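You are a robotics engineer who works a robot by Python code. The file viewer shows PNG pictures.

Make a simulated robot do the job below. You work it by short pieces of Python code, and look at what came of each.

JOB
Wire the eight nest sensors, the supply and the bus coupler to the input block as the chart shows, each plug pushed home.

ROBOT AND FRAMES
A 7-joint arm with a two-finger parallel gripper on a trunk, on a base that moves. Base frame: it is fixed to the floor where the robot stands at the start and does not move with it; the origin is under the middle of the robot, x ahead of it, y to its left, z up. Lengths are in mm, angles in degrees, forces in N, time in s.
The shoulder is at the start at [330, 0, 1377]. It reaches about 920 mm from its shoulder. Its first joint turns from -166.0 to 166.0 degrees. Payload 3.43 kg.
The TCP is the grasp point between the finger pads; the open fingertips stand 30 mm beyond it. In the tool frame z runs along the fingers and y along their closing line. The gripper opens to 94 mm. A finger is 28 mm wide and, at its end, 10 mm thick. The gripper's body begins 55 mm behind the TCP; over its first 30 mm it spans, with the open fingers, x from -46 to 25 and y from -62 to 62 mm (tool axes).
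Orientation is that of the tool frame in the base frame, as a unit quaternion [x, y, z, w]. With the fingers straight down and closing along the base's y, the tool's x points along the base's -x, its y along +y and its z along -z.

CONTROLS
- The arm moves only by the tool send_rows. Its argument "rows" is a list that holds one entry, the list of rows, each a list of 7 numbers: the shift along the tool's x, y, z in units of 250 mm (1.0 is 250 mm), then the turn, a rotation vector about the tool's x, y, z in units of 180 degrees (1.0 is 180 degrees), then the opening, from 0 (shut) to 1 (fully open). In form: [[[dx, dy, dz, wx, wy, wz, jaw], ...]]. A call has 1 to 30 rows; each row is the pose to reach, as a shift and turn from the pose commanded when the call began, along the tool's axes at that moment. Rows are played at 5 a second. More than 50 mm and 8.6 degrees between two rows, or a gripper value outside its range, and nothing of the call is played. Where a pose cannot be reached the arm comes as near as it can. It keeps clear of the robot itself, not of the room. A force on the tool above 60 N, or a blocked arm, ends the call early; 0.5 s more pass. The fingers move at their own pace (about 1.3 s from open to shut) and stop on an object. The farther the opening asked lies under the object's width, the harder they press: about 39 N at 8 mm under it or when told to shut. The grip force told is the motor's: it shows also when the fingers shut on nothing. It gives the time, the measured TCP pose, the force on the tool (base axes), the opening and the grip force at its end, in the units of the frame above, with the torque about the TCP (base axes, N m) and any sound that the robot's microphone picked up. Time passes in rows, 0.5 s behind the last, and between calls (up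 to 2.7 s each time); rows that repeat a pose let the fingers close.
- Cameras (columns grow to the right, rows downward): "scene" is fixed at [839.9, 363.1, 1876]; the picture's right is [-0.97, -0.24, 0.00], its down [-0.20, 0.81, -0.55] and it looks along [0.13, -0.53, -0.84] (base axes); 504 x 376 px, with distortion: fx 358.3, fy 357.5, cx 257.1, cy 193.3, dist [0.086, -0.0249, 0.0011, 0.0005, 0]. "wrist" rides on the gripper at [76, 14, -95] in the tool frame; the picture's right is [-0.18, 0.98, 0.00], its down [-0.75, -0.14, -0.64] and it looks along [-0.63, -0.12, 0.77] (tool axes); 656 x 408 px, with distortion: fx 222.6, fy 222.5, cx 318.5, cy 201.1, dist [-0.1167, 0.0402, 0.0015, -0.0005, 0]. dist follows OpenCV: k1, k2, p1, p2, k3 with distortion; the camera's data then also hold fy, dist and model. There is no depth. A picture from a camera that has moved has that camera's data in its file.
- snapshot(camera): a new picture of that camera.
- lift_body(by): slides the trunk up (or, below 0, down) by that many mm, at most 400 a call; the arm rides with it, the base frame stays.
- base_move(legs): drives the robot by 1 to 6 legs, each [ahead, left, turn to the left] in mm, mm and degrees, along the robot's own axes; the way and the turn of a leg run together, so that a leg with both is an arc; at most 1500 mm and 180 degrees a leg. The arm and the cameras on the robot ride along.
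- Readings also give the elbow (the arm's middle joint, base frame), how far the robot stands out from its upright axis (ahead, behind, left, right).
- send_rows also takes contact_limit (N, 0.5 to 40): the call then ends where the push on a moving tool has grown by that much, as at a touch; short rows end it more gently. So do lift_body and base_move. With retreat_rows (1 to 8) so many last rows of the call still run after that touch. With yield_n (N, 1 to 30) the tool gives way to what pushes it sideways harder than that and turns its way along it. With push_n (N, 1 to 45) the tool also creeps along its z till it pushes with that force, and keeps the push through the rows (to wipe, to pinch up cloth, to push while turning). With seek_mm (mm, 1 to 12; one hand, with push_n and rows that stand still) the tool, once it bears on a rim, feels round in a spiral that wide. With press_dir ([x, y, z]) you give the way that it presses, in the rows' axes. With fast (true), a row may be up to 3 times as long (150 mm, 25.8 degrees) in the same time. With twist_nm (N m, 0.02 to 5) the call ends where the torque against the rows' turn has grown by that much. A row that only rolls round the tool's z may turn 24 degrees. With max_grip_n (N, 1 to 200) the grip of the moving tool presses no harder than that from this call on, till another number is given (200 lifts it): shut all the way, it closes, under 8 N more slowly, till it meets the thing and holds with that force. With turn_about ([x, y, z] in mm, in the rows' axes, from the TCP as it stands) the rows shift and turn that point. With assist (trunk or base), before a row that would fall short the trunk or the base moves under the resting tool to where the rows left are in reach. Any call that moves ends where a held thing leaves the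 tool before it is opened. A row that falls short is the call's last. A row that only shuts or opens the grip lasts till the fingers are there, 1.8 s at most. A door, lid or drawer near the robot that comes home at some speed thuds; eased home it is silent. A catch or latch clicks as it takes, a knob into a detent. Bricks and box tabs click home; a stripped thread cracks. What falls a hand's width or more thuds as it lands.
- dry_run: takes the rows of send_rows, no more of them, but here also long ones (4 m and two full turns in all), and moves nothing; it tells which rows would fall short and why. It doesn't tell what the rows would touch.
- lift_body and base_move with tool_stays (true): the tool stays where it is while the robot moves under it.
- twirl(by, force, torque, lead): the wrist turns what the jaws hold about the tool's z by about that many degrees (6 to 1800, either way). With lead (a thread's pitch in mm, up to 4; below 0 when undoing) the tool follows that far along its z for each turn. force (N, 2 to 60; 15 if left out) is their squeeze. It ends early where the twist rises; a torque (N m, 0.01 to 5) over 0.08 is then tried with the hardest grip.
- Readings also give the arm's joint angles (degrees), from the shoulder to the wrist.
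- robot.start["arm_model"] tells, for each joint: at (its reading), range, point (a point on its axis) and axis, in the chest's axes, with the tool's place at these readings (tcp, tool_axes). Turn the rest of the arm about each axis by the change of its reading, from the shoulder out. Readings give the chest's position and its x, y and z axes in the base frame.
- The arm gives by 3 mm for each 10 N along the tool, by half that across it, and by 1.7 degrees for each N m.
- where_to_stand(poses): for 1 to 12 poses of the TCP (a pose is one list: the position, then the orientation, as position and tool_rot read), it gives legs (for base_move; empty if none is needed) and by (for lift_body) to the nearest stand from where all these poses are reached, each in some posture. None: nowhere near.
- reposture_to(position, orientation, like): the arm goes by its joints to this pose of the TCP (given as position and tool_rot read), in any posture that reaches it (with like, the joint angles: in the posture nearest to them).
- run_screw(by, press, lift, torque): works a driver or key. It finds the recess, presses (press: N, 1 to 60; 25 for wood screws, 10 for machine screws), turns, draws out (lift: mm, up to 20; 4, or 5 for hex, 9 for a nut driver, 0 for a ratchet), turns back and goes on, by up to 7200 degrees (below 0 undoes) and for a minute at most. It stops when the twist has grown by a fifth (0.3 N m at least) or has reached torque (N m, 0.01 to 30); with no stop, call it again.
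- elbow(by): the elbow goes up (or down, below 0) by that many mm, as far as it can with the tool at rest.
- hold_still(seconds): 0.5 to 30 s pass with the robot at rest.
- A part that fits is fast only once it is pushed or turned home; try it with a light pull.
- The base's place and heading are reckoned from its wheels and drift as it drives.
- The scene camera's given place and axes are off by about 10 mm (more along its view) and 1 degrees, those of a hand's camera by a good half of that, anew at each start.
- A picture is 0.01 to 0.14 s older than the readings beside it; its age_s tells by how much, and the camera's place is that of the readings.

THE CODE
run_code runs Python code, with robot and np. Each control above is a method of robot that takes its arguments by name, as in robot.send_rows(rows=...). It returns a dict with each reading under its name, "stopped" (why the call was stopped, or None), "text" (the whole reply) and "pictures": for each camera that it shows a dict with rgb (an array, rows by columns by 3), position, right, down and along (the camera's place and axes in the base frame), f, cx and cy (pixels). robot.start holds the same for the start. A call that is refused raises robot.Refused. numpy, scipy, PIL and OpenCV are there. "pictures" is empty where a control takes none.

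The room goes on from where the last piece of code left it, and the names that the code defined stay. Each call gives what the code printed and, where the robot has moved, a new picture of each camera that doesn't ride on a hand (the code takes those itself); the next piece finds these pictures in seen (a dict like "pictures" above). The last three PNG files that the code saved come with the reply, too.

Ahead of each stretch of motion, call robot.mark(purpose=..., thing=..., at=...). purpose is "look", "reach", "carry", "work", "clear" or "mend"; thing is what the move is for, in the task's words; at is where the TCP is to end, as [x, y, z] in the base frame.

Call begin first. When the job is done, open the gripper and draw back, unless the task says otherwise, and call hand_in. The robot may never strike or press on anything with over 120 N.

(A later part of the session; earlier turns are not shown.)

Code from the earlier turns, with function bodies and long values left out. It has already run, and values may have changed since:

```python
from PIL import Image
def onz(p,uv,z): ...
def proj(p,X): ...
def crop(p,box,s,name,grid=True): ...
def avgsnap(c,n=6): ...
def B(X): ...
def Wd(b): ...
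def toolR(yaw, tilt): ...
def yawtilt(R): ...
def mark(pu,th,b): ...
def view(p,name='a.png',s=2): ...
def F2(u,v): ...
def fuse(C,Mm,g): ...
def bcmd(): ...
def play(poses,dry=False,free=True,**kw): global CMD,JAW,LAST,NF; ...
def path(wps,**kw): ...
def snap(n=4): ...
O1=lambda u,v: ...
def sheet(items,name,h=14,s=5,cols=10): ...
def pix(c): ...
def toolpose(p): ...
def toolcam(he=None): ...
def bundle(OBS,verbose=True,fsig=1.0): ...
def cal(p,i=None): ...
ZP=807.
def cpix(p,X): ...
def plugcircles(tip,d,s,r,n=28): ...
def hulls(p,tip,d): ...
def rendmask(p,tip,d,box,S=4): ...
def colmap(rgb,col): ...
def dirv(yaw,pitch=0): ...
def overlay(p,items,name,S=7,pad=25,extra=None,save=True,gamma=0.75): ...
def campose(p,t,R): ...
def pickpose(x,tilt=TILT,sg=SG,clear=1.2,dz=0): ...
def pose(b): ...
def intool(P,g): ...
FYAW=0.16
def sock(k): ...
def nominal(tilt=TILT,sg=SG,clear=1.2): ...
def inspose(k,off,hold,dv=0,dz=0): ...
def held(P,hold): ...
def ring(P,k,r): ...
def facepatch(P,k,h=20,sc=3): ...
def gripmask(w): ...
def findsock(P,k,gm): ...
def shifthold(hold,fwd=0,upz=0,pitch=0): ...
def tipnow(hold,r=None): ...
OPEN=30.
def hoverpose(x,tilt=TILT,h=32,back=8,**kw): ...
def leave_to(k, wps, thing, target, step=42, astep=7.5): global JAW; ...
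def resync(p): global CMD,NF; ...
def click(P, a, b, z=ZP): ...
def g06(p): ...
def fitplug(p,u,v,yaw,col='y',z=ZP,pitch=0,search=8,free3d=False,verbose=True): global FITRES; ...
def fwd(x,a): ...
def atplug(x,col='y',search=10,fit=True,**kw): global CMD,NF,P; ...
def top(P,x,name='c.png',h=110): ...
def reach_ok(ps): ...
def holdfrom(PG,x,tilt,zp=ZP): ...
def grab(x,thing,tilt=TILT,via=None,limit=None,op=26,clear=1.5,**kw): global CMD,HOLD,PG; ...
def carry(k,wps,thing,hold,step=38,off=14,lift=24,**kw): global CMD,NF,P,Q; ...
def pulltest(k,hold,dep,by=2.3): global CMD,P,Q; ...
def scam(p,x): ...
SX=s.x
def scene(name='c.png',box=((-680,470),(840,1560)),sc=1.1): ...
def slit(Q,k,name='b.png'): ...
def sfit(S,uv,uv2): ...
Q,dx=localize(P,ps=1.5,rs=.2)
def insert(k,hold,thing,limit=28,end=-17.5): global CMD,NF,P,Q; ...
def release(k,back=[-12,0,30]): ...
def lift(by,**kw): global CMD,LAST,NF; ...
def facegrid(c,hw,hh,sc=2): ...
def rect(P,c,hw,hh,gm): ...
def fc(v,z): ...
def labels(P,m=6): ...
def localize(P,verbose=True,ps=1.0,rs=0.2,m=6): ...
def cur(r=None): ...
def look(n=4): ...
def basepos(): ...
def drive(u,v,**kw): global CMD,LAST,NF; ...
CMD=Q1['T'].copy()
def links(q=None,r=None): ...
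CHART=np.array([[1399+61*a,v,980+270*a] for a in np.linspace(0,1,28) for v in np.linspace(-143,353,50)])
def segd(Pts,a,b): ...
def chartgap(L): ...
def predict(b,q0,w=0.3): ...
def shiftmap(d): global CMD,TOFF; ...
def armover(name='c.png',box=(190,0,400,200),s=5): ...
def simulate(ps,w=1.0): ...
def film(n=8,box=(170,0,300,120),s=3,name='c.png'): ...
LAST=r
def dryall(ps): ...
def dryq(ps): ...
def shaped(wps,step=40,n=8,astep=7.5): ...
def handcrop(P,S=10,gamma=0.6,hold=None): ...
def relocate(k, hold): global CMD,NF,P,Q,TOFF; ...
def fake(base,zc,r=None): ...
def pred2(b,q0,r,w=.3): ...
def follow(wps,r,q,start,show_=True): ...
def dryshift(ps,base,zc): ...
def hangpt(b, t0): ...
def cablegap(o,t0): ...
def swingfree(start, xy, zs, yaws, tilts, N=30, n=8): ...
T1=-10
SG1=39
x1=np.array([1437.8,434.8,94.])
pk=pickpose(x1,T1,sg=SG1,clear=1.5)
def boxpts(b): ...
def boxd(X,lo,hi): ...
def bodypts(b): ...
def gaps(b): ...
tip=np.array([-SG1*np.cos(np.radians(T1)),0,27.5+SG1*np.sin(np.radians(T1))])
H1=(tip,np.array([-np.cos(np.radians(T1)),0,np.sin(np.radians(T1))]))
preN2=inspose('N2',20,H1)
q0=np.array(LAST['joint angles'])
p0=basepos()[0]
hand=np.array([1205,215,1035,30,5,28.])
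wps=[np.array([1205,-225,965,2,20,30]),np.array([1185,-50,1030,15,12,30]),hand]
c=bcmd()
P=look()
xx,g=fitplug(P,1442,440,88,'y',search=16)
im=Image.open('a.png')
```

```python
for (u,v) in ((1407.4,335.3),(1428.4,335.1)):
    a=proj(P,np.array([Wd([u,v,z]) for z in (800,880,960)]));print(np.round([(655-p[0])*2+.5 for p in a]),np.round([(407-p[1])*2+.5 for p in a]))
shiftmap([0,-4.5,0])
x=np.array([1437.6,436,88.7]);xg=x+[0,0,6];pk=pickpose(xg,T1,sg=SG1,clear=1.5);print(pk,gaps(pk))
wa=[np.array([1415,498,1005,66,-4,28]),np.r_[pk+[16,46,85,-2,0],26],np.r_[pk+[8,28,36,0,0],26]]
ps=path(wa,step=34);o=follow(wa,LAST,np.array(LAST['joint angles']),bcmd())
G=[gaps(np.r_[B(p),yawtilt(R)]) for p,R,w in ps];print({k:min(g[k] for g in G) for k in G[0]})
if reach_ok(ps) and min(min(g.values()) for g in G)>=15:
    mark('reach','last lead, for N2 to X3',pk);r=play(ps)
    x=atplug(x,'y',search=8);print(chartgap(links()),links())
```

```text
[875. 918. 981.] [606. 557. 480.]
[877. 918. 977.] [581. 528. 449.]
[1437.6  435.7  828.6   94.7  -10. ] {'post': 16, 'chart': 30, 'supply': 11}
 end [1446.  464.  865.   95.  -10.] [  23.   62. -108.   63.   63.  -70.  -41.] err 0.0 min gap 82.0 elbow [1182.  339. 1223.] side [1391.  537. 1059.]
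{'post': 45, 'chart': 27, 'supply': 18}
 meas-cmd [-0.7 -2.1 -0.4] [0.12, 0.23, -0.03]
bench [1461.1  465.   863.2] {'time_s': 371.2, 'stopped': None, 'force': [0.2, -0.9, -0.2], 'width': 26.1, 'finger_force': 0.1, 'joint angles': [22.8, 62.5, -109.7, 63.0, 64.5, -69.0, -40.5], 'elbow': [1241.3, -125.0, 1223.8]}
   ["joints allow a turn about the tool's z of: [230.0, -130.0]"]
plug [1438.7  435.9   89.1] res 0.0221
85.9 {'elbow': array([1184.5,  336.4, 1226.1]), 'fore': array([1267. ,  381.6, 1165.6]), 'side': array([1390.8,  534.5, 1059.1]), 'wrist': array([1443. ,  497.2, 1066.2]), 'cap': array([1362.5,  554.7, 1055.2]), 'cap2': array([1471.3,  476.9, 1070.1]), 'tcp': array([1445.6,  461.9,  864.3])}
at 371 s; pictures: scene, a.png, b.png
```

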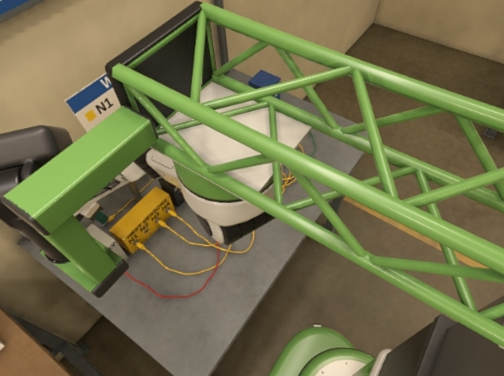

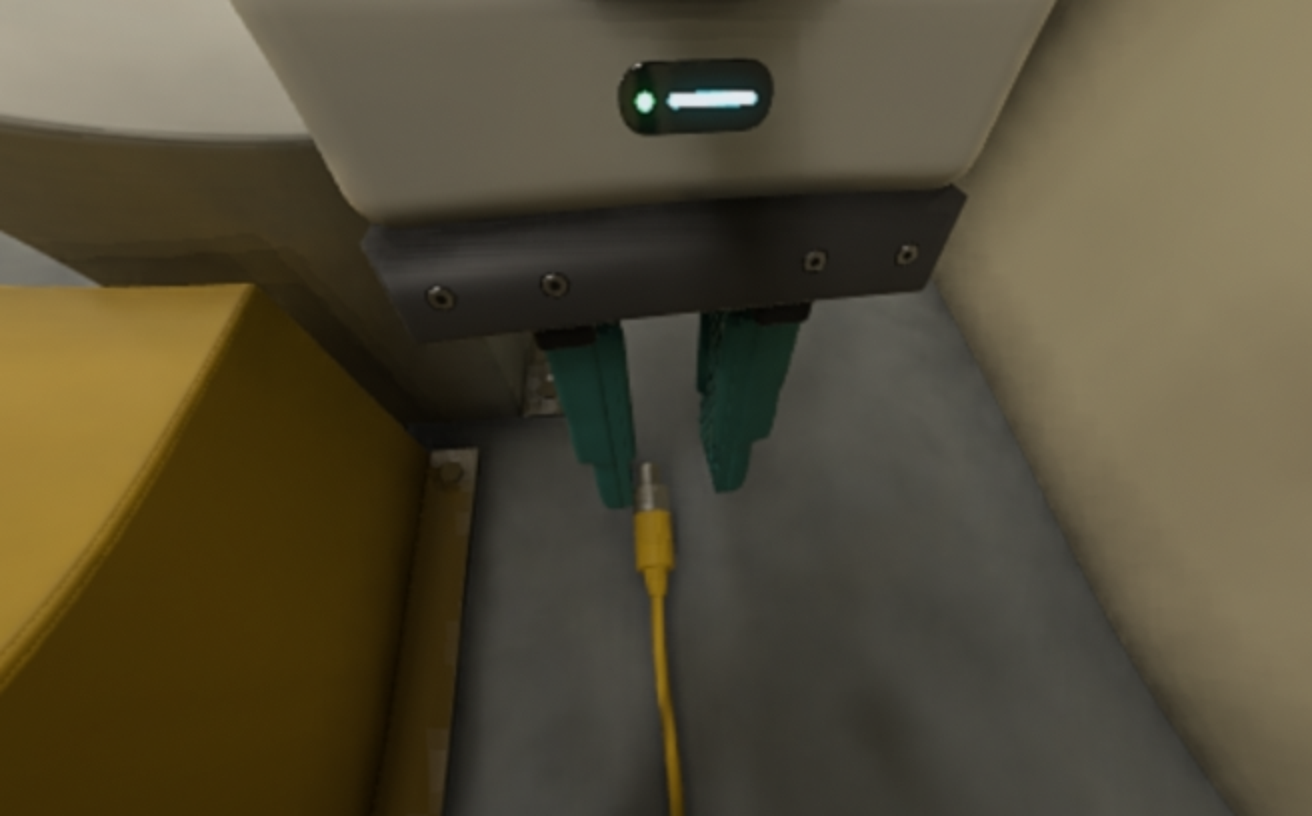

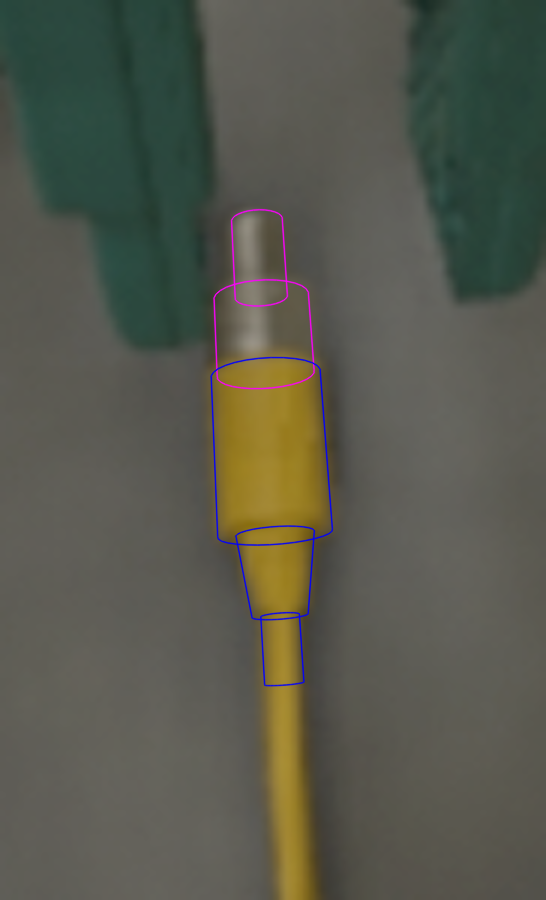

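```python
xg=x+[0,0,4.5];pk=pickpose(xg,T1,sg=SG1,clear=1.5+28*np.sin(np.radians(10)));print(pk,bcmd())
Bs=[np.r_[pk+d,26] for d in ([4,19,25,0,0],[1.5,10,15,0,0],[0,3,7,0,0],[0,0.5,2,0,0],[0,0,0,0,0])]+[np.r_[pk,0]]
print([gaps(b) for b in Bs])
ps=[pose(b) for b in Bs]
if reach_ok(ps):
    mark('reach','last lead, for N2 to X3',pk);r=play(ps,contact_limit=7)
    PG=look(2);C=fuse(CMD,PG['M'],.6);PG=campose(PG,C[:3,3],C[:3,:3]);HOLD=holdfrom(PG,xg,T1,ZP)
    view(PG);Image.fromarray(handcrop(PG,hold=HOLD)).save('b.png');print(HOLD)
```

```text
[1438.7  435.7  833.5   93.6  -10. ] [1445.1  461.8  864.1   94.7   -9.9   26. ]
[{'post': 35, 'chart': 19, 'supply': 16}, {'post': 26, 'chart': 18, 'supply': 13}, {'post': 19, 'chart': 21, 'supply': 12}, {'post': 17, 'chart': 25, 'supply': 12}, {'post': 16, 'chart': 26, 'supply': 12}, {'post': 16, 'chart': 26, 'supply': 12}]
 meas-cmd [-1.   0.8  0.4] [0.1, -0.1, 0.23]
bench [1453.7  439.9  832.9] {'time_s': 374.1, 'stopped': None, 'force': [-0.6, 0.0, -0.5], 'width': 13.3, 'finger_force': 38.7, 'joint angles': [23.5, 60.3, -111.8, 58.8, 64.2, -64.8, -42.3], 'elbow': [1230.4, -125.4, 1212.6]}
   ["joints allow a turn about the tool's z of: [230.0, -130.0]"]
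hold vs nominal: fwd 8.8 up -5.7 tilt -10.0
(array([-37.3,   0. ,  20.8]), array([-1. ,  0. , -0.2]))
at 374 s; pictures: scene, a.png, b.png
```

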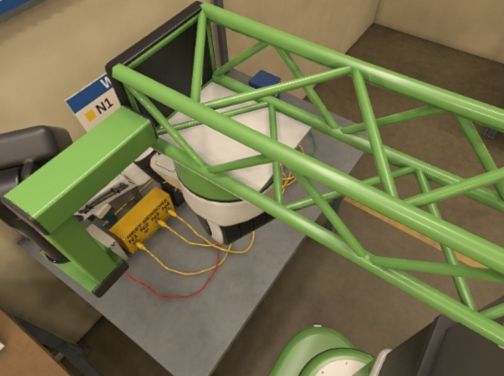

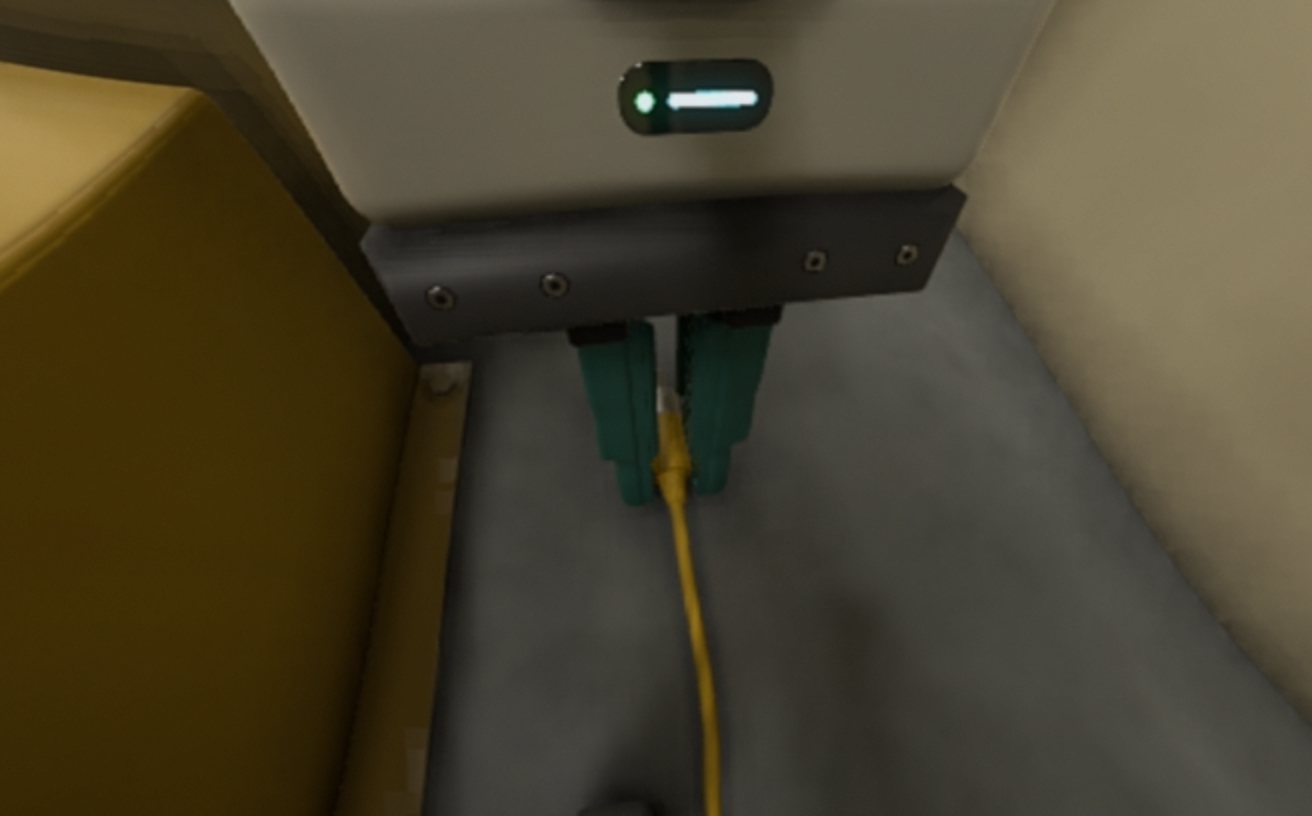

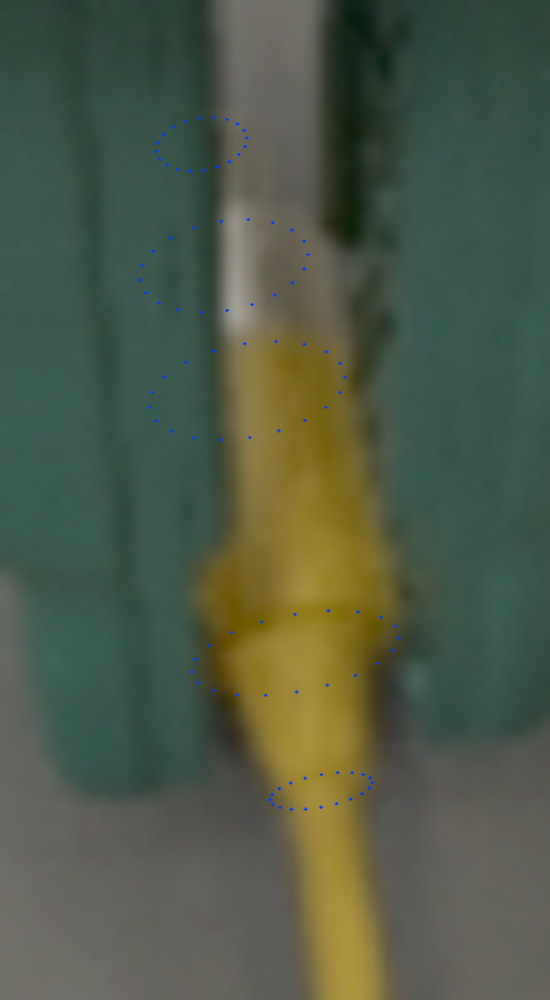

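```python
HOLD=shifthold(HOLD,0.8,0.2)
c=bcmd()
w1=[np.r_[c[:3]+[10,26,12],c[3:5],0],np.array([1464,498,866,90,-9,0]),np.array([1480,530,890,86,-7,0])]
ps1=path(w1,step=20,ease=False);G=[gaps(np.r_[B(p),yawtilt(R)]) for p,R,w in ps1];print(len(ps1),{k:min(g[k] for g in G) for k in G[0]})
w2=[np.array([1495,540,970,72,2,0]),np.array([1500,540,1085,52,20,0]),np.array([1493,537,1230,36,45,0]),np.array([1483,530,1372,30,64,0])]
ps2=path(w2,step=38,ease=False,start=w1[-1])
tail=[(1481,528,1404,68),(1479,527,1428,71),(1478,526,1445,72),(1477,524,1457,72),(1475,518,1464,72),(1473,505,1469,72),(1470,486,1473,72),(1467,466,1475,72),(1465,452,1476,72),(1464,447,1477,72)]
ps2+=[pose([a,b,z,30,t,0]) for a,b,z,t in tail]
G=[gaps(np.r_[B(p),yawtilt(R)]) for p,R,w in ps2[:10]];print(len(ps2),{k:min(g[k] for g in G) for k in G[0]},dryq(ps1+ps2))
q=np.array(LAST['joint angles']);g=[]
for p,R,w in ps1+ps2:
    q,e=pred2(np.r_[B(p),yawtilt(R)],q,LAST);L=links(q);g.append(chartgap(L))
print(min(g))
if min(g)>35 and dryq(ps1+ps2)=='OK':
    mark('carry','last lead out from behind the chart',[1464,447,1477])
    r=play(ps1,contact_limit=6)
    if not r['stopped']: r=play(ps2)
    P=look();Image.fromarray(np.hstack([handcrop(PG,hold=HOLD),handcrop(P,hold=HOLD)])).save('b.png');print(links())
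    S=scam(avgsnap('scene',4),SX);crop(S,(0,100,170,280),6,'c.png',grid=False)
```

```text
6 {'post': 34, 'chart': 29, 'supply': 18}
24 {'post': 116, 'chart': 76, 'supply': 80} OK
67.2
 meas-cmd [ 1.6  1.4 -0.4] [-0.16, 0.11, 0.1]
bench [1498.3  534.5  888.6] {'time_s': 379.3, 'stopped': None, 'force': [-0.9, 0.0, -0.6], 'width': 13.3, 'finger_force': 39.3, 'joint angles': [8.1, 64.3, -102.4, 46.4, 73.3, -69.4, -38.8], 'elbow': [1289.9, -57.4, 1240.7]}
   ["joints allow a turn about the tool's z of: [220.0, -130.0]"]
 meas-cmd [-2.4  1.8  0.5] [0.11, 0.09, 0.09]
bench [1477.7  452.  1476.5] {'time_s': 384.6, 'stopped': None, 'force': [-0.6, 0.0, -1.2], 'width': 12.9, 'finger_force': 38.4, 'joint angles': [54.8, 74.5, -61.3, 123.6, 51.7, -61.3, 35.4], 'elbow': [1103.9, -274.6, 1327.4]}
   ["joints allow a turn about the tool's z of: [240.0, -220.0]"]
{'elbow': array([1111.8,  150.2, 1327.9]), 'fore': array([1181.1,  216.5, 1385.3]), 'side': array([1255.8,  390.4, 1504.6]), 'wrist': array([1292.1,  350.4, 1540.2]), 'cap': array([1236.2,  412. , 1485.3]), 'cap2': array([1311.7,  328.7, 1559.4]), 'tcp': array([1461.2,  447.6, 1477.1])}
at 385 s; pictures: scene, b.png, c.png
```

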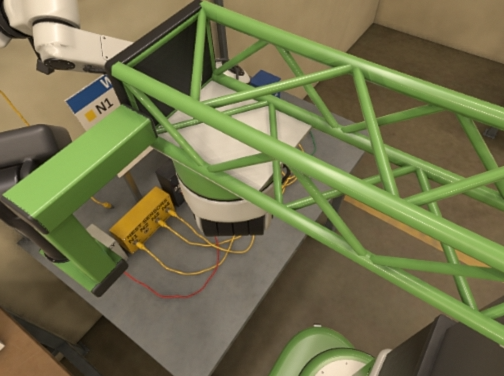

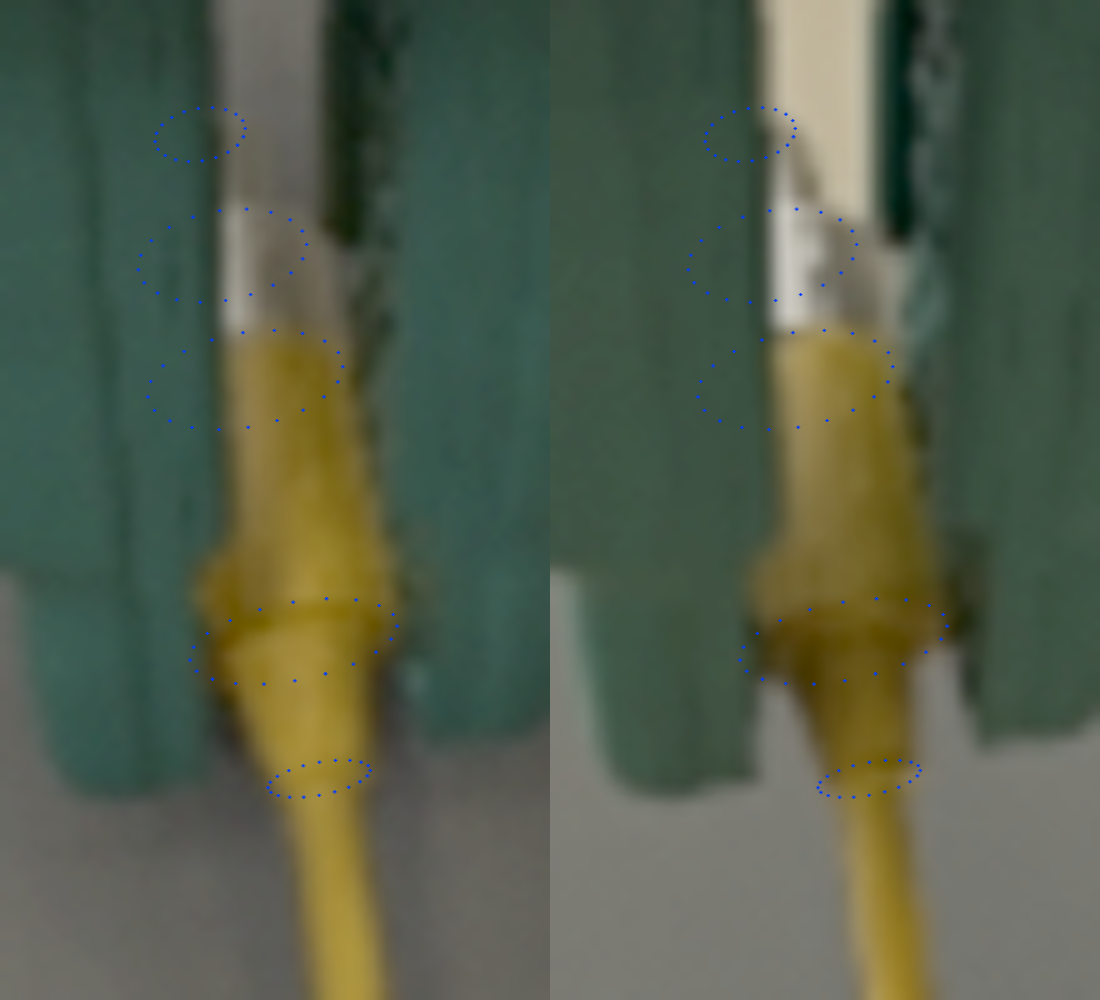

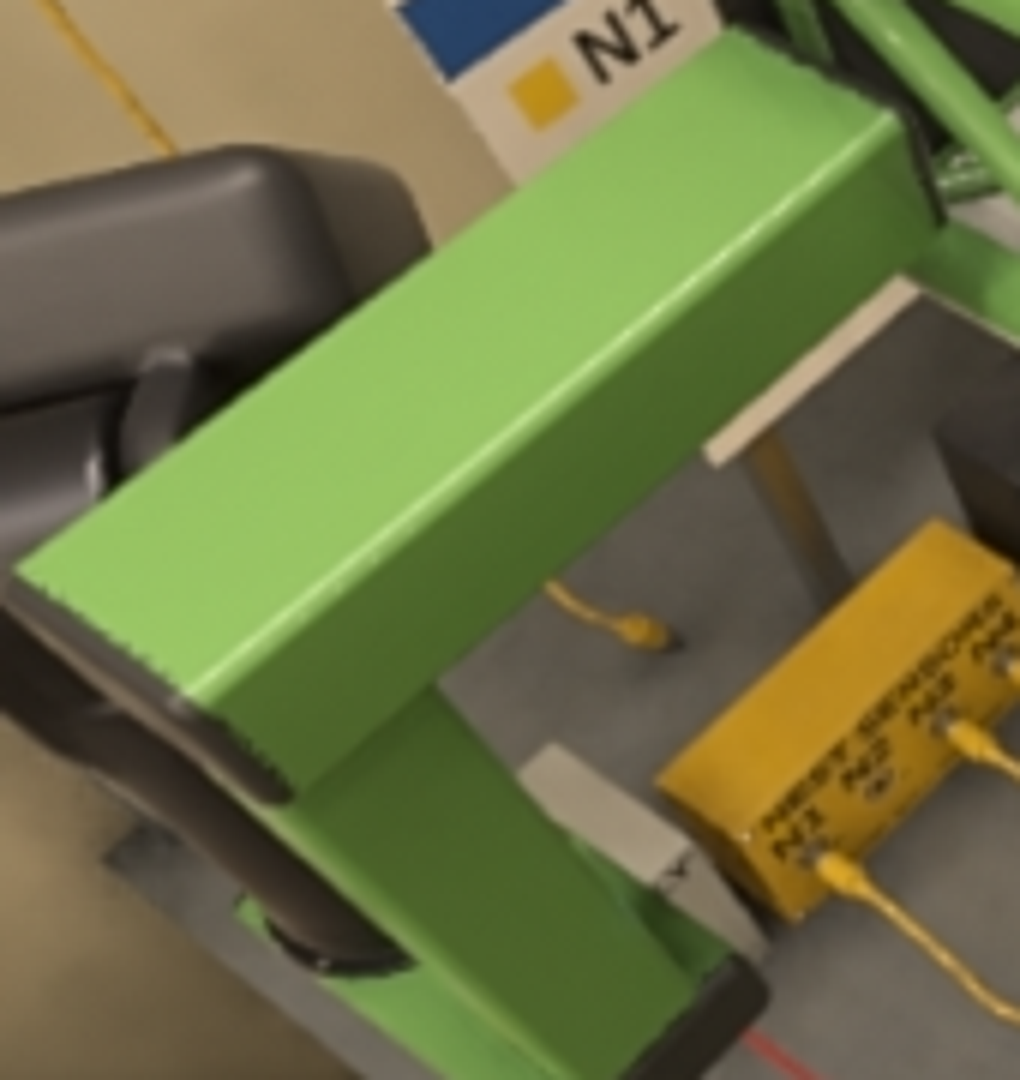

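```python
c=bcmd();print(B(onz(S,(112,207),802)),hangpt(c,T1))
Bs=swingfree(c,[[1380,425],[1285,382],[1207,270],[1122,80],[1020,-68],[962,-128]],[(2,1525),(5,1622),(8,1650),(14,1642),(19,1600),(24,1515),(27,1475),(28,1462),(29,1456)],[(8,46),(14,58),(21,48),(29,40)],[(5,69),(12,56),(21,36),(29,28)],N=29)
print(np.round(np.c_[Bs[:,:5],np.r_[0,np.linalg.norm(np.diff(Bs[:,:3],axis=0),axis=1)],[hangpt(b,T1) for b in Bs]]).astype(int))
ps=[pose(b) for b in Bs];print(dryq(ps))
preN2=inspose('N2',22,HOLD)
wl=[np.array([970,-60,1436,40,26,0]),np.array([1030,55,1295,36,10,0]),np.array([1115,200,1100,25,-8,0]),np.array([1180,360,945,8,-10,0]),np.r_[preN2+[-20,-4,6,0,0],0],np.r_[preN2,0]]
print(preN2,dryq(ps[::3]+path(wl,start=Bs[-1],step=42)))
```

```text
[1468.2  398.7  802. ] [1486.   460.1]
[[1459  446 1499   32   72    0 1481  460]
 [1450  444 1525   34   71   27 1471  458]
 [1437  440 1559   36   71   37 1457  455]
 [1420  435 1596   38   70   42 1439  450]
 [1399  427 1622   40   69   34 1417  443]
 [1374  417 1636   42   68   30 1391  432]
 [1346  403 1646   44   66   33 1362  418]
 [1317  385 1650   46   65   35 1330  399]
 [1289  364 1650   48   62   35 1300  377]
 [1264  340 1649   51   60   35 1273  351]
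 [1241  313 1648   53   58   35 1248  323]
 [1221  284 1646   56   56   35 1226  292]
 [1203  253 1644   57   54   36 1206  258]
 [1186  221 1642   58   52   36 1188  223]
 [1171  188 1638   58   49   37 1170  187]
 [1155  155 1631   56   47   37 1152  151]
 [1139  123 1622   55   44   37 1134  115]
 [1122   91 1611   53   42   38 1114   80]
 [1105   59 1600   51   39   38 1094   46]
 [1086   28 1586   49   38   39 1073   12]
 [1066   -2 1569   48   36   40 1050  -19]
 [1044  -31 1550   47   35   41 1027  -50]
 [1025  -56 1532   46   33   37 1005  -76]
 [1008  -77 1515   45   32   32  986  -98]
 [ 993  -95 1501   44   31   27  970 -117]
 [ 981 -108 1488   43   30   22  956 -131]
 [ 972 -118 1475   42   29   19  945 -142]
 [ 965 -125 1462   41   29   16  938 -149]
 [ 962 -128 1456   40   28    8  933 -152]]
OK
[1226.3  408.4  871.8    0.2  -10. ] OK
at 385 s; pictures: scene
```

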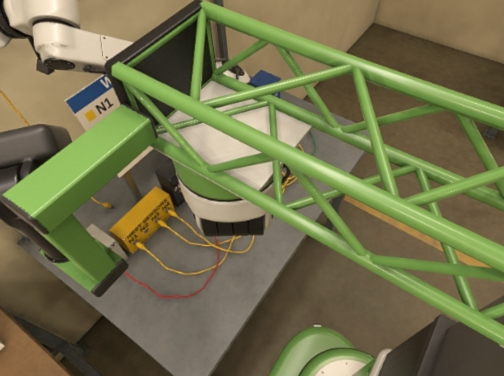

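```python
st=c+[-10,-28,6,0,0,0]
Bs=swingfree(st,[[1375,408],[1283,372],[1207,266],[1124,80],[1026,-66],[972,-125]],[(2,1530),(5,1624),(8,1650),(14,1642),(19,1600),(24,1515),(27,1475),(28,1462),(29,1456)],[(8,46),(14,58),(21,48),(29,40)],[(5,69),(12,56),(21,36),(29,28)],N=29)
ps=[pose(b) for b in Bs];assert dryq(ps)=='OK'
mark('carry','last lead to N2',preN2)
r=play([pose(c+(st-c)*a) for a in (.3,.75,1)],free=False)
r=play(ps,free=False)
S=scene(box=((-300,350),(840,1340)),sc=1.6);print(links())
wl=[np.array([978,-58,1436,40,26,0]),np.array([1032,55,1295,36,10,0]),np.array([1115,200,1100,25,-8,0]),np.array([1180,360,945,8,-10,0]),np.r_[preN2+[-20,-4,6,0,0],0],np.r_[preN2,0]]
ps=path(wl,step=36);print(len(ps),dryq(ps))
```

```text
meas-cmd [-0.6  1.3  0.2] [0.15, 0.1, -0.18]
bench [1468.9  423.9 1482.3] {'time_s': 386.4, 'stopped': None, 'force': [-0.2, 0.0, 0.0], 'width': 12.9, 'finger_force': 38.6, 'joint angles': [58.7, 75.2, -59.9, 124.3, 56.2, -60.4, 32.9], 'elbow': [1080.2, -279.6, 1332.7]}
   ["joints allow a turn about the tool's z of: [190.0, -240.0]"]
 meas-cmd [-2.5  1.1 -1.1] [0.06, -0.57, 0.06]
bench [ 981.3 -117.  1453.9] {'time_s': 392.8, 'stopped': None, 'force': [-1.0, -0.9, -0.7], 'width': 13.1, 'finger_force': 39.2, 'joint angles': [119.6, 105.2, -68.1, 70.4, 127.9, -108.8, -71.8], 'elbow': [731.0, -179.0, 1518.2]}
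   ["joints allow a turn about the tool's z of: [110.0, -100.0]"]
{'elbow': array([ 732. ,   93.6, 1519.6]), 'fore': array([ 774.3,    2.9, 1569.3]), 'side': array([ 921.9, -135.5, 1664.9]), 'wrist': array([ 893.6, -185.8, 1635.8]), 'cap': array([ 937.2, -108.3, 1680.6]), 'cap2': array([ 878.2, -213. , 1620. ]), 'tcp': array([ 968.5, -123.6, 1455.4])}
25 OK
at 395 s; pictures: scene, c.png
```

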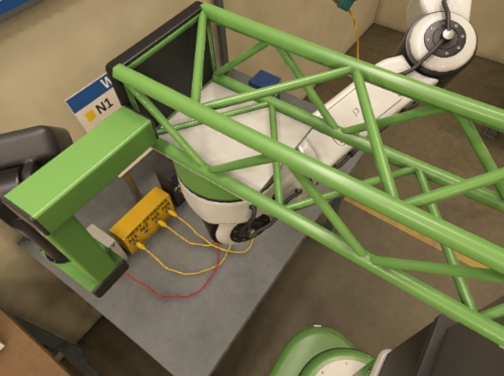

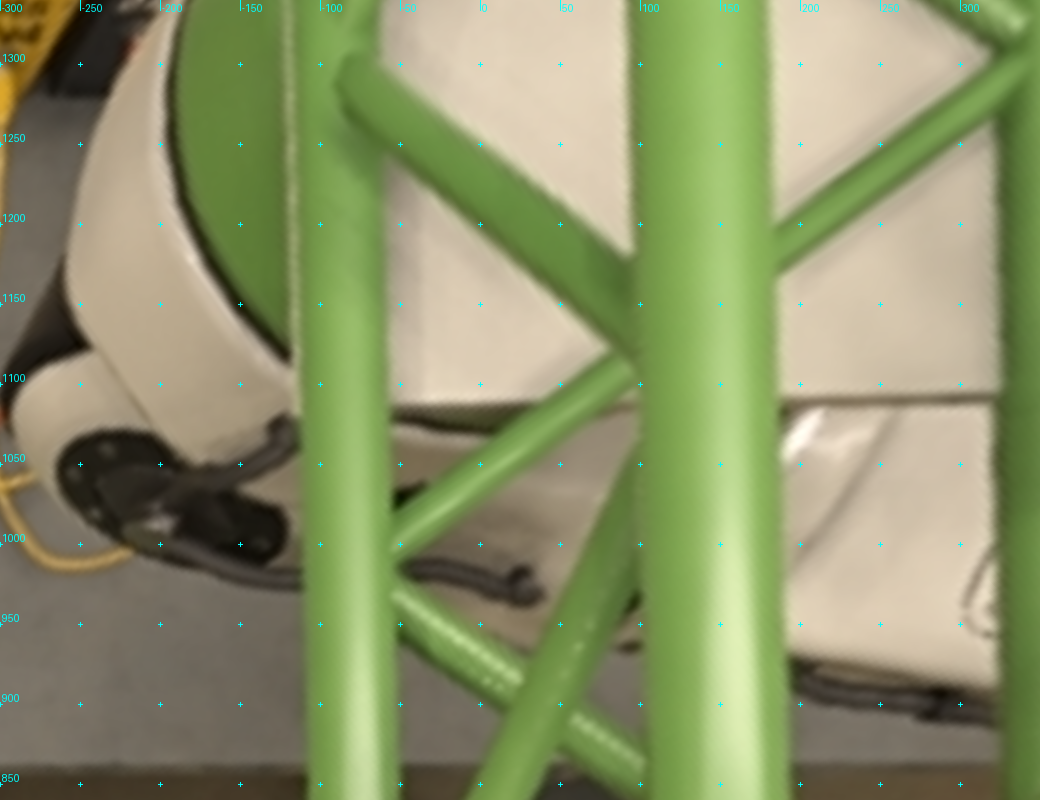

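```python
mark('carry','last lead to N2',preN2);r=play(ps);relocate('N2',HOLD);print(len(P['socks']),links(),chartgap(links()))
S=scene(box=((-500,350),(840,1340)),sc=1.3)
```

```text
meas-cmd [ 1.4  1.9 -0.2] [0.24, -0.22, 0.17]
bench [1243.6  415.3  870.6] {'time_s': 400.8, 'stopped': None, 'force': [0.2, 1.1, 0.3], 'width': 13.1, 'finger_force': 39.1, 'joint angles': [62.2, 57.9, -123.4, 109.1, 56.1, -78.7, 61.9], 'elbow': [1049.8, -224.4, 1196.1]}
   ["joints allow a turn about the tool's z of: [150.0, -250.0]"]
 located by ['S24', 'I24', 'X5'] [] fix [-0.2, -0.44, -0.39, 0.07, -0.03, -0.1] rms px 0.01
tip-socket [-21.    1.2  -0.5] (np.float64(0.17759504345378618), np.float64(-9.716471469964443))
3 {'elbow': array([1045.3,  172.6, 1195.8]), 'fore': array([1111.4,  245.7, 1143.1]), 'side': array([1205.5,  439.7, 1083.4]), 'wrist': array([1261.8,  409.5, 1073.8]), 'cap': array([1175. ,  456.1, 1088.6]), 'cap2': array([1292.3,  393.1, 1068.6]), 'tcp': array([1227.6,  410.2,  871.7])} 82.0
at 401 s; pictures: scene, a.png, b.png, c.png
```

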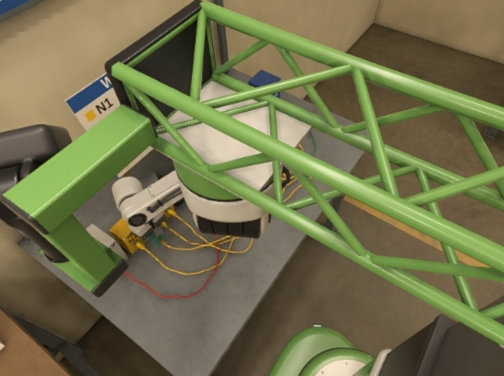

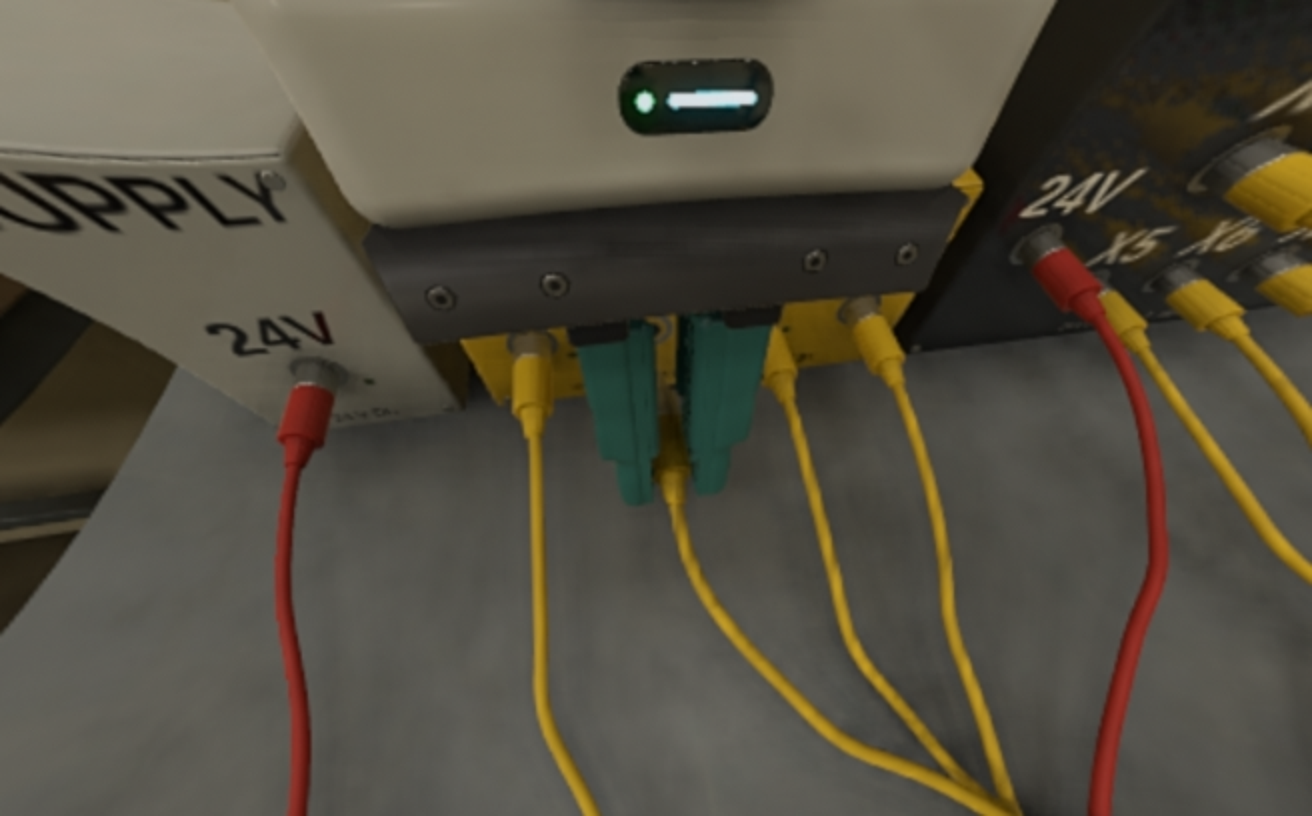

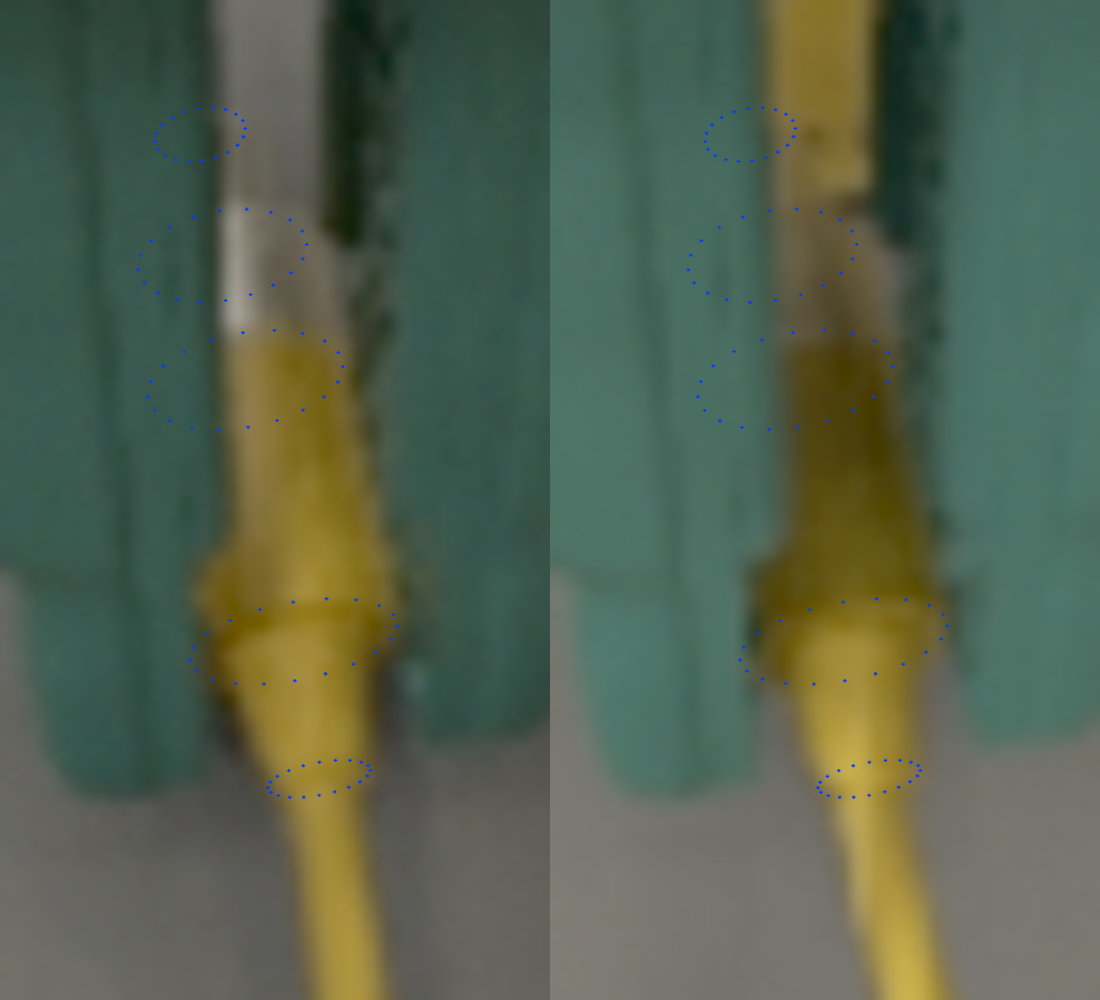

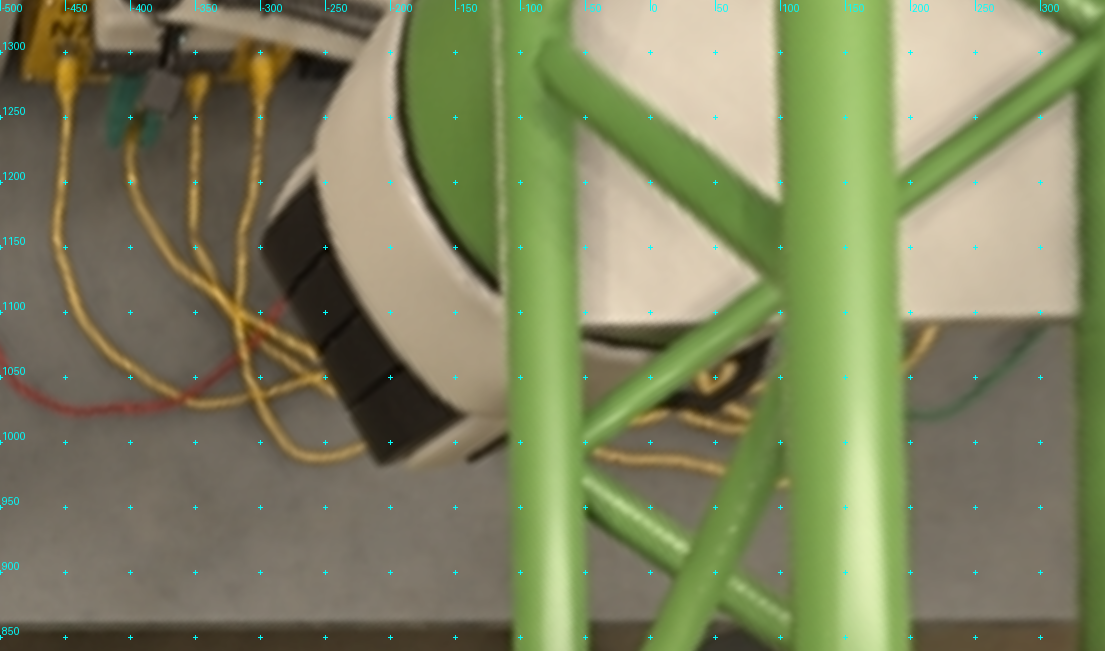

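```python
geos=[(Wd(sock(k))+12*dirv(FYAW),dirv(FYAW)) for k in ('N1','N3','N4')]
overlay(Q,geos,'b.png',pad=20,S=6)
overlay(Q,[(Wd(sock('S24'))+12*dirv(FYAW),dirv(FYAW))],'c.png',pad=20,S=8)
try: print(slit(Q,'N2'))
except Exception as e: print(e)
```

```text
[[[69 67 60]
  [69 67 60]
  [70 67 60]
  ...
  [72 69 62]
  [72 69 62]
  [72 69 62]]

 [[69 67 60]
  [69 67 60]
  [70 67 60]
  ...
  [72 69 62]
  [72 69 62]
  [72 69 62]]

 [[69 67 60]
  [69 67 60]
  [70 67 60]
  ...
  [72 69 62]
  [72 69 62]
  [72 69 62]]

 ...

 [[54 87 76]
  [54 87 76]
  [54 87 76]
  ...
  [20 31 20]
  [18 31 20]
  [18 31 20]]

 [[54 87 76]
  [54 87 76]
  [54 87 76]
  ...
  [20 31 20]
  [18 31 20]
  [18 31 20]]

 [[54 87 76]
  [54 87 76]
  [54 87 76]
  ...
  [20 31 20]
  [18 31 20]
  [18 31 20]]]
at 401 s; pictures: b.png, c.png
```

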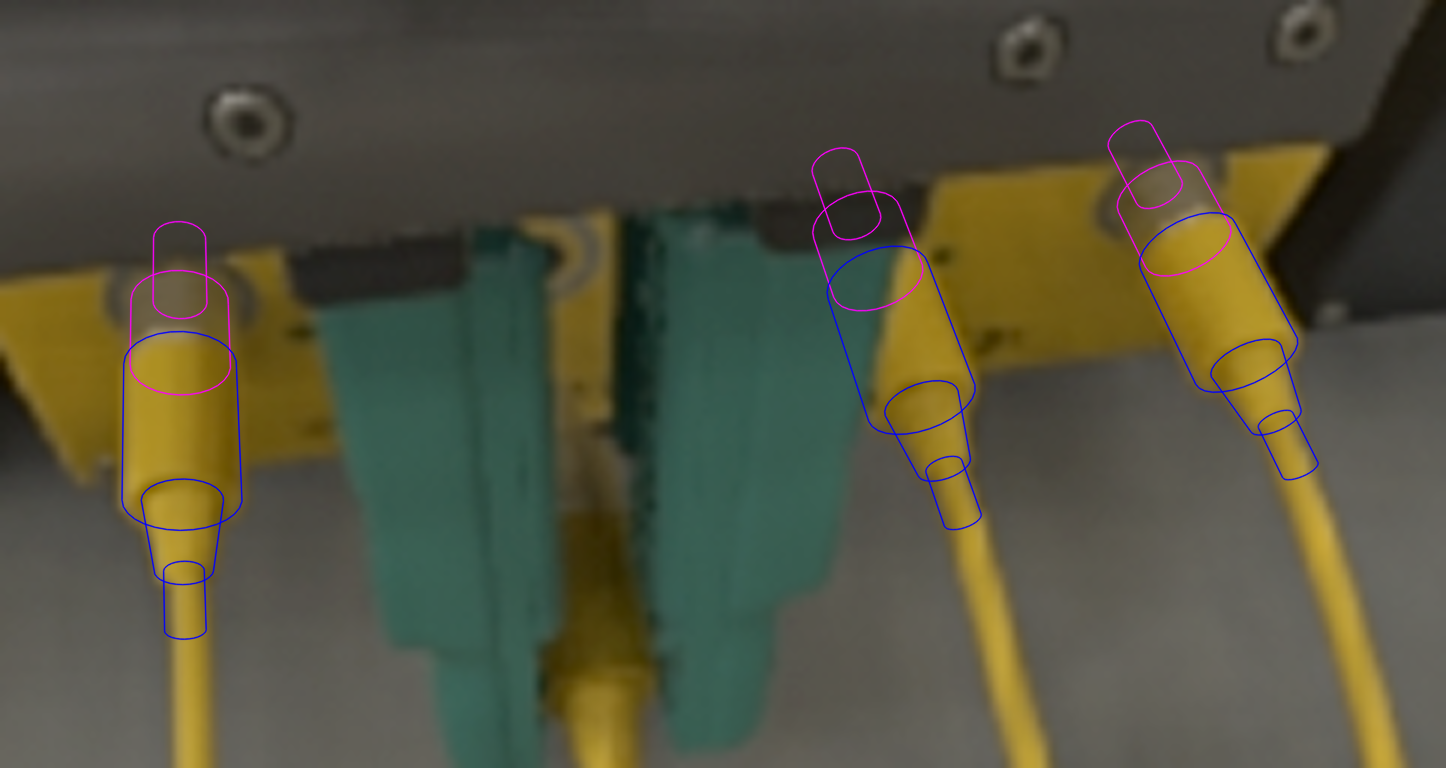

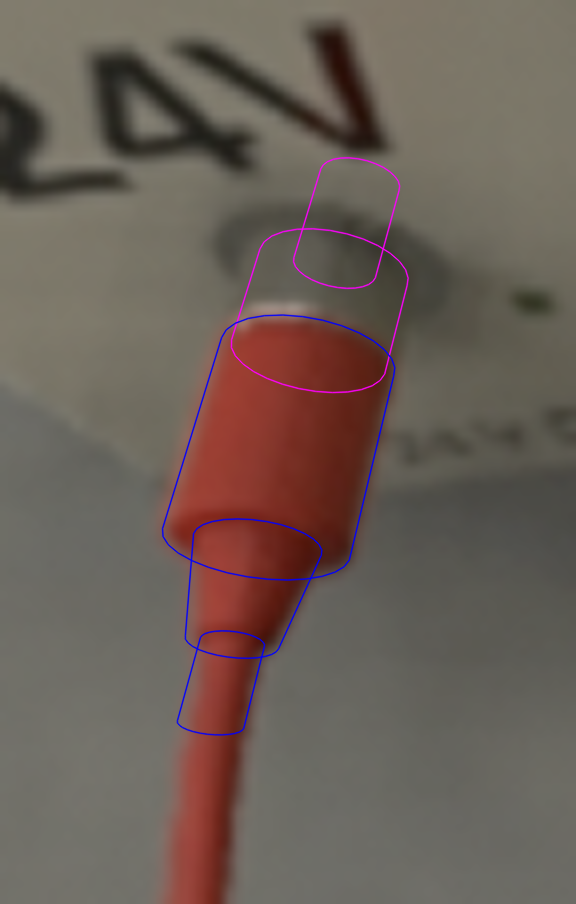

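```python
CMD=Q['T'].copy();NF=8
t=np.radians(-8.5);HM=(HOLD[0],np.array([-np.cos(t),0,np.sin(t)]))
ok=insert('N2',HM,'plug of last lead',limit=25)
print(ok,bcmd())
```

```text
meas-cmd [-3.3  0.2 -0.1] [-0.31, 1.01, 0.1]
bench [1277.6  413.5  869.8] {'time_s': 403.5, 'stopped': None, 'force': [-10.6, 4.2, 0.8], 'width': 13.4, 'finger_force': 38.8, 'joint angles': [57.5, 58.3, -119.5, 103.1, 59.0, -78.1, 59.2], 'elbow': [1076.2, -224.5, 1201.2]}
   ["joints allow a turn about the tool's z of: [150.0, -240.0]", 'heard: snap']
pushed: snap True force [-11.4  -0.    0.8] tip [13.2 -0.1 -1.5] 4
 meas-cmd [2.9 0.4 0.6] [-0.3, 0.3, 0.01]
bench [1277.2  413.5  869.5] {'time_s': 404.0, 'stopped': None, 'force': [2.1, -0.3, -0.8], 'width': 13.4, 'finger_force': 39.0, 'joint angles': [58.1, 58.2, -120.0, 103.8, 57.9, -77.8, 59.7], 'elbow': [1071.0, -225.0, 1199.1]}
   ["joints allow a turn about the tool's z of: [150.0, -250.0]"]
pulled: force [ 2.1  0.5 -0.8] tip [13.2 -0.1 -1.4]
True [1258.6  408.4  869.9    0.2   -8.5    0. ]
at 404 s; pictures: scene
```

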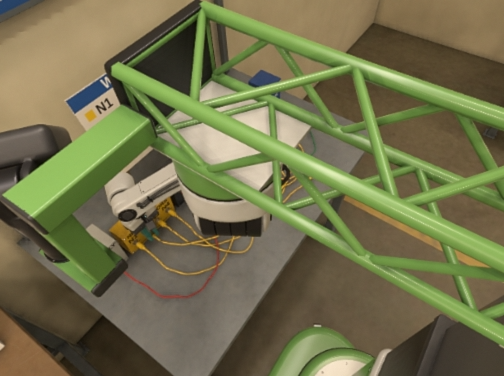

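```python
x=np.array([963,-122,-100.]);h=hoverpose(x,22,h=55,back=15);print(h)
c=bcmd();c[5]=OPEN
wps=[np.array([1205,370,960,-8,-3,OPEN]),np.array([1105,170,985,-45,10,28]),np.r_[h+[28,75,50,16,-2],26],np.r_[h,26]]
ps=path([c+[-12,0,30,0,0,0]]+wps,step=42,start=c);print(len(ps),dryq(ps))
if dryq(ps)=='OK':
    r=leave_to('N2',wps,'free plug of the N2 lead',pickpose(x,22))
    x=atplug(x,'y',search=30)
```

```text
[ 966.9 -100.1  889.3 -100.    22. ]
17 OK
 meas-cmd [ 1.3 -0.2  0.2] [-0.27, 0.19, 0.01]
bench [1275.6  413.   869.1] {'time_s': 405.0, 'stopped': None, 'force': [-1.1, 0.3, 0.6], 'width': 29.9, 'finger_force': 0.1, 'joint angles': [58.2, 58.1, -120.2, 103.9, 57.6, -77.8, 59.9], 'elbow': [1072.7, -222.1, 1197.9]}
   ['mean force: [1.63, -0.1, -0.3]', "joints allow a turn about the tool's z of: [150.0, -250.0]"]
 meas-cmd [-1.4  0.7  4. ] [-0.35, 0.35, -0.29]
bench [977.4 -92.4 892.3] {'time_s': 409.0, 'stopped': None, 'force': [0.1, -0.7, -0.5], 'width': 26.5, 'finger_force': 0.0, 'joint angles': [125.7, 63.0, -122.4, 93.8, 32.4, -64.1, 96.6], 'elbow': [732.1, -130.9, 1220.6]}
   ["joints allow a turn about the tool's z of: [120.0, -290.0]"]
plug [ 967.7 -114.6  -97.4] res 0.0268
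at 409 s; pictures: scene, a.png, b.png
```

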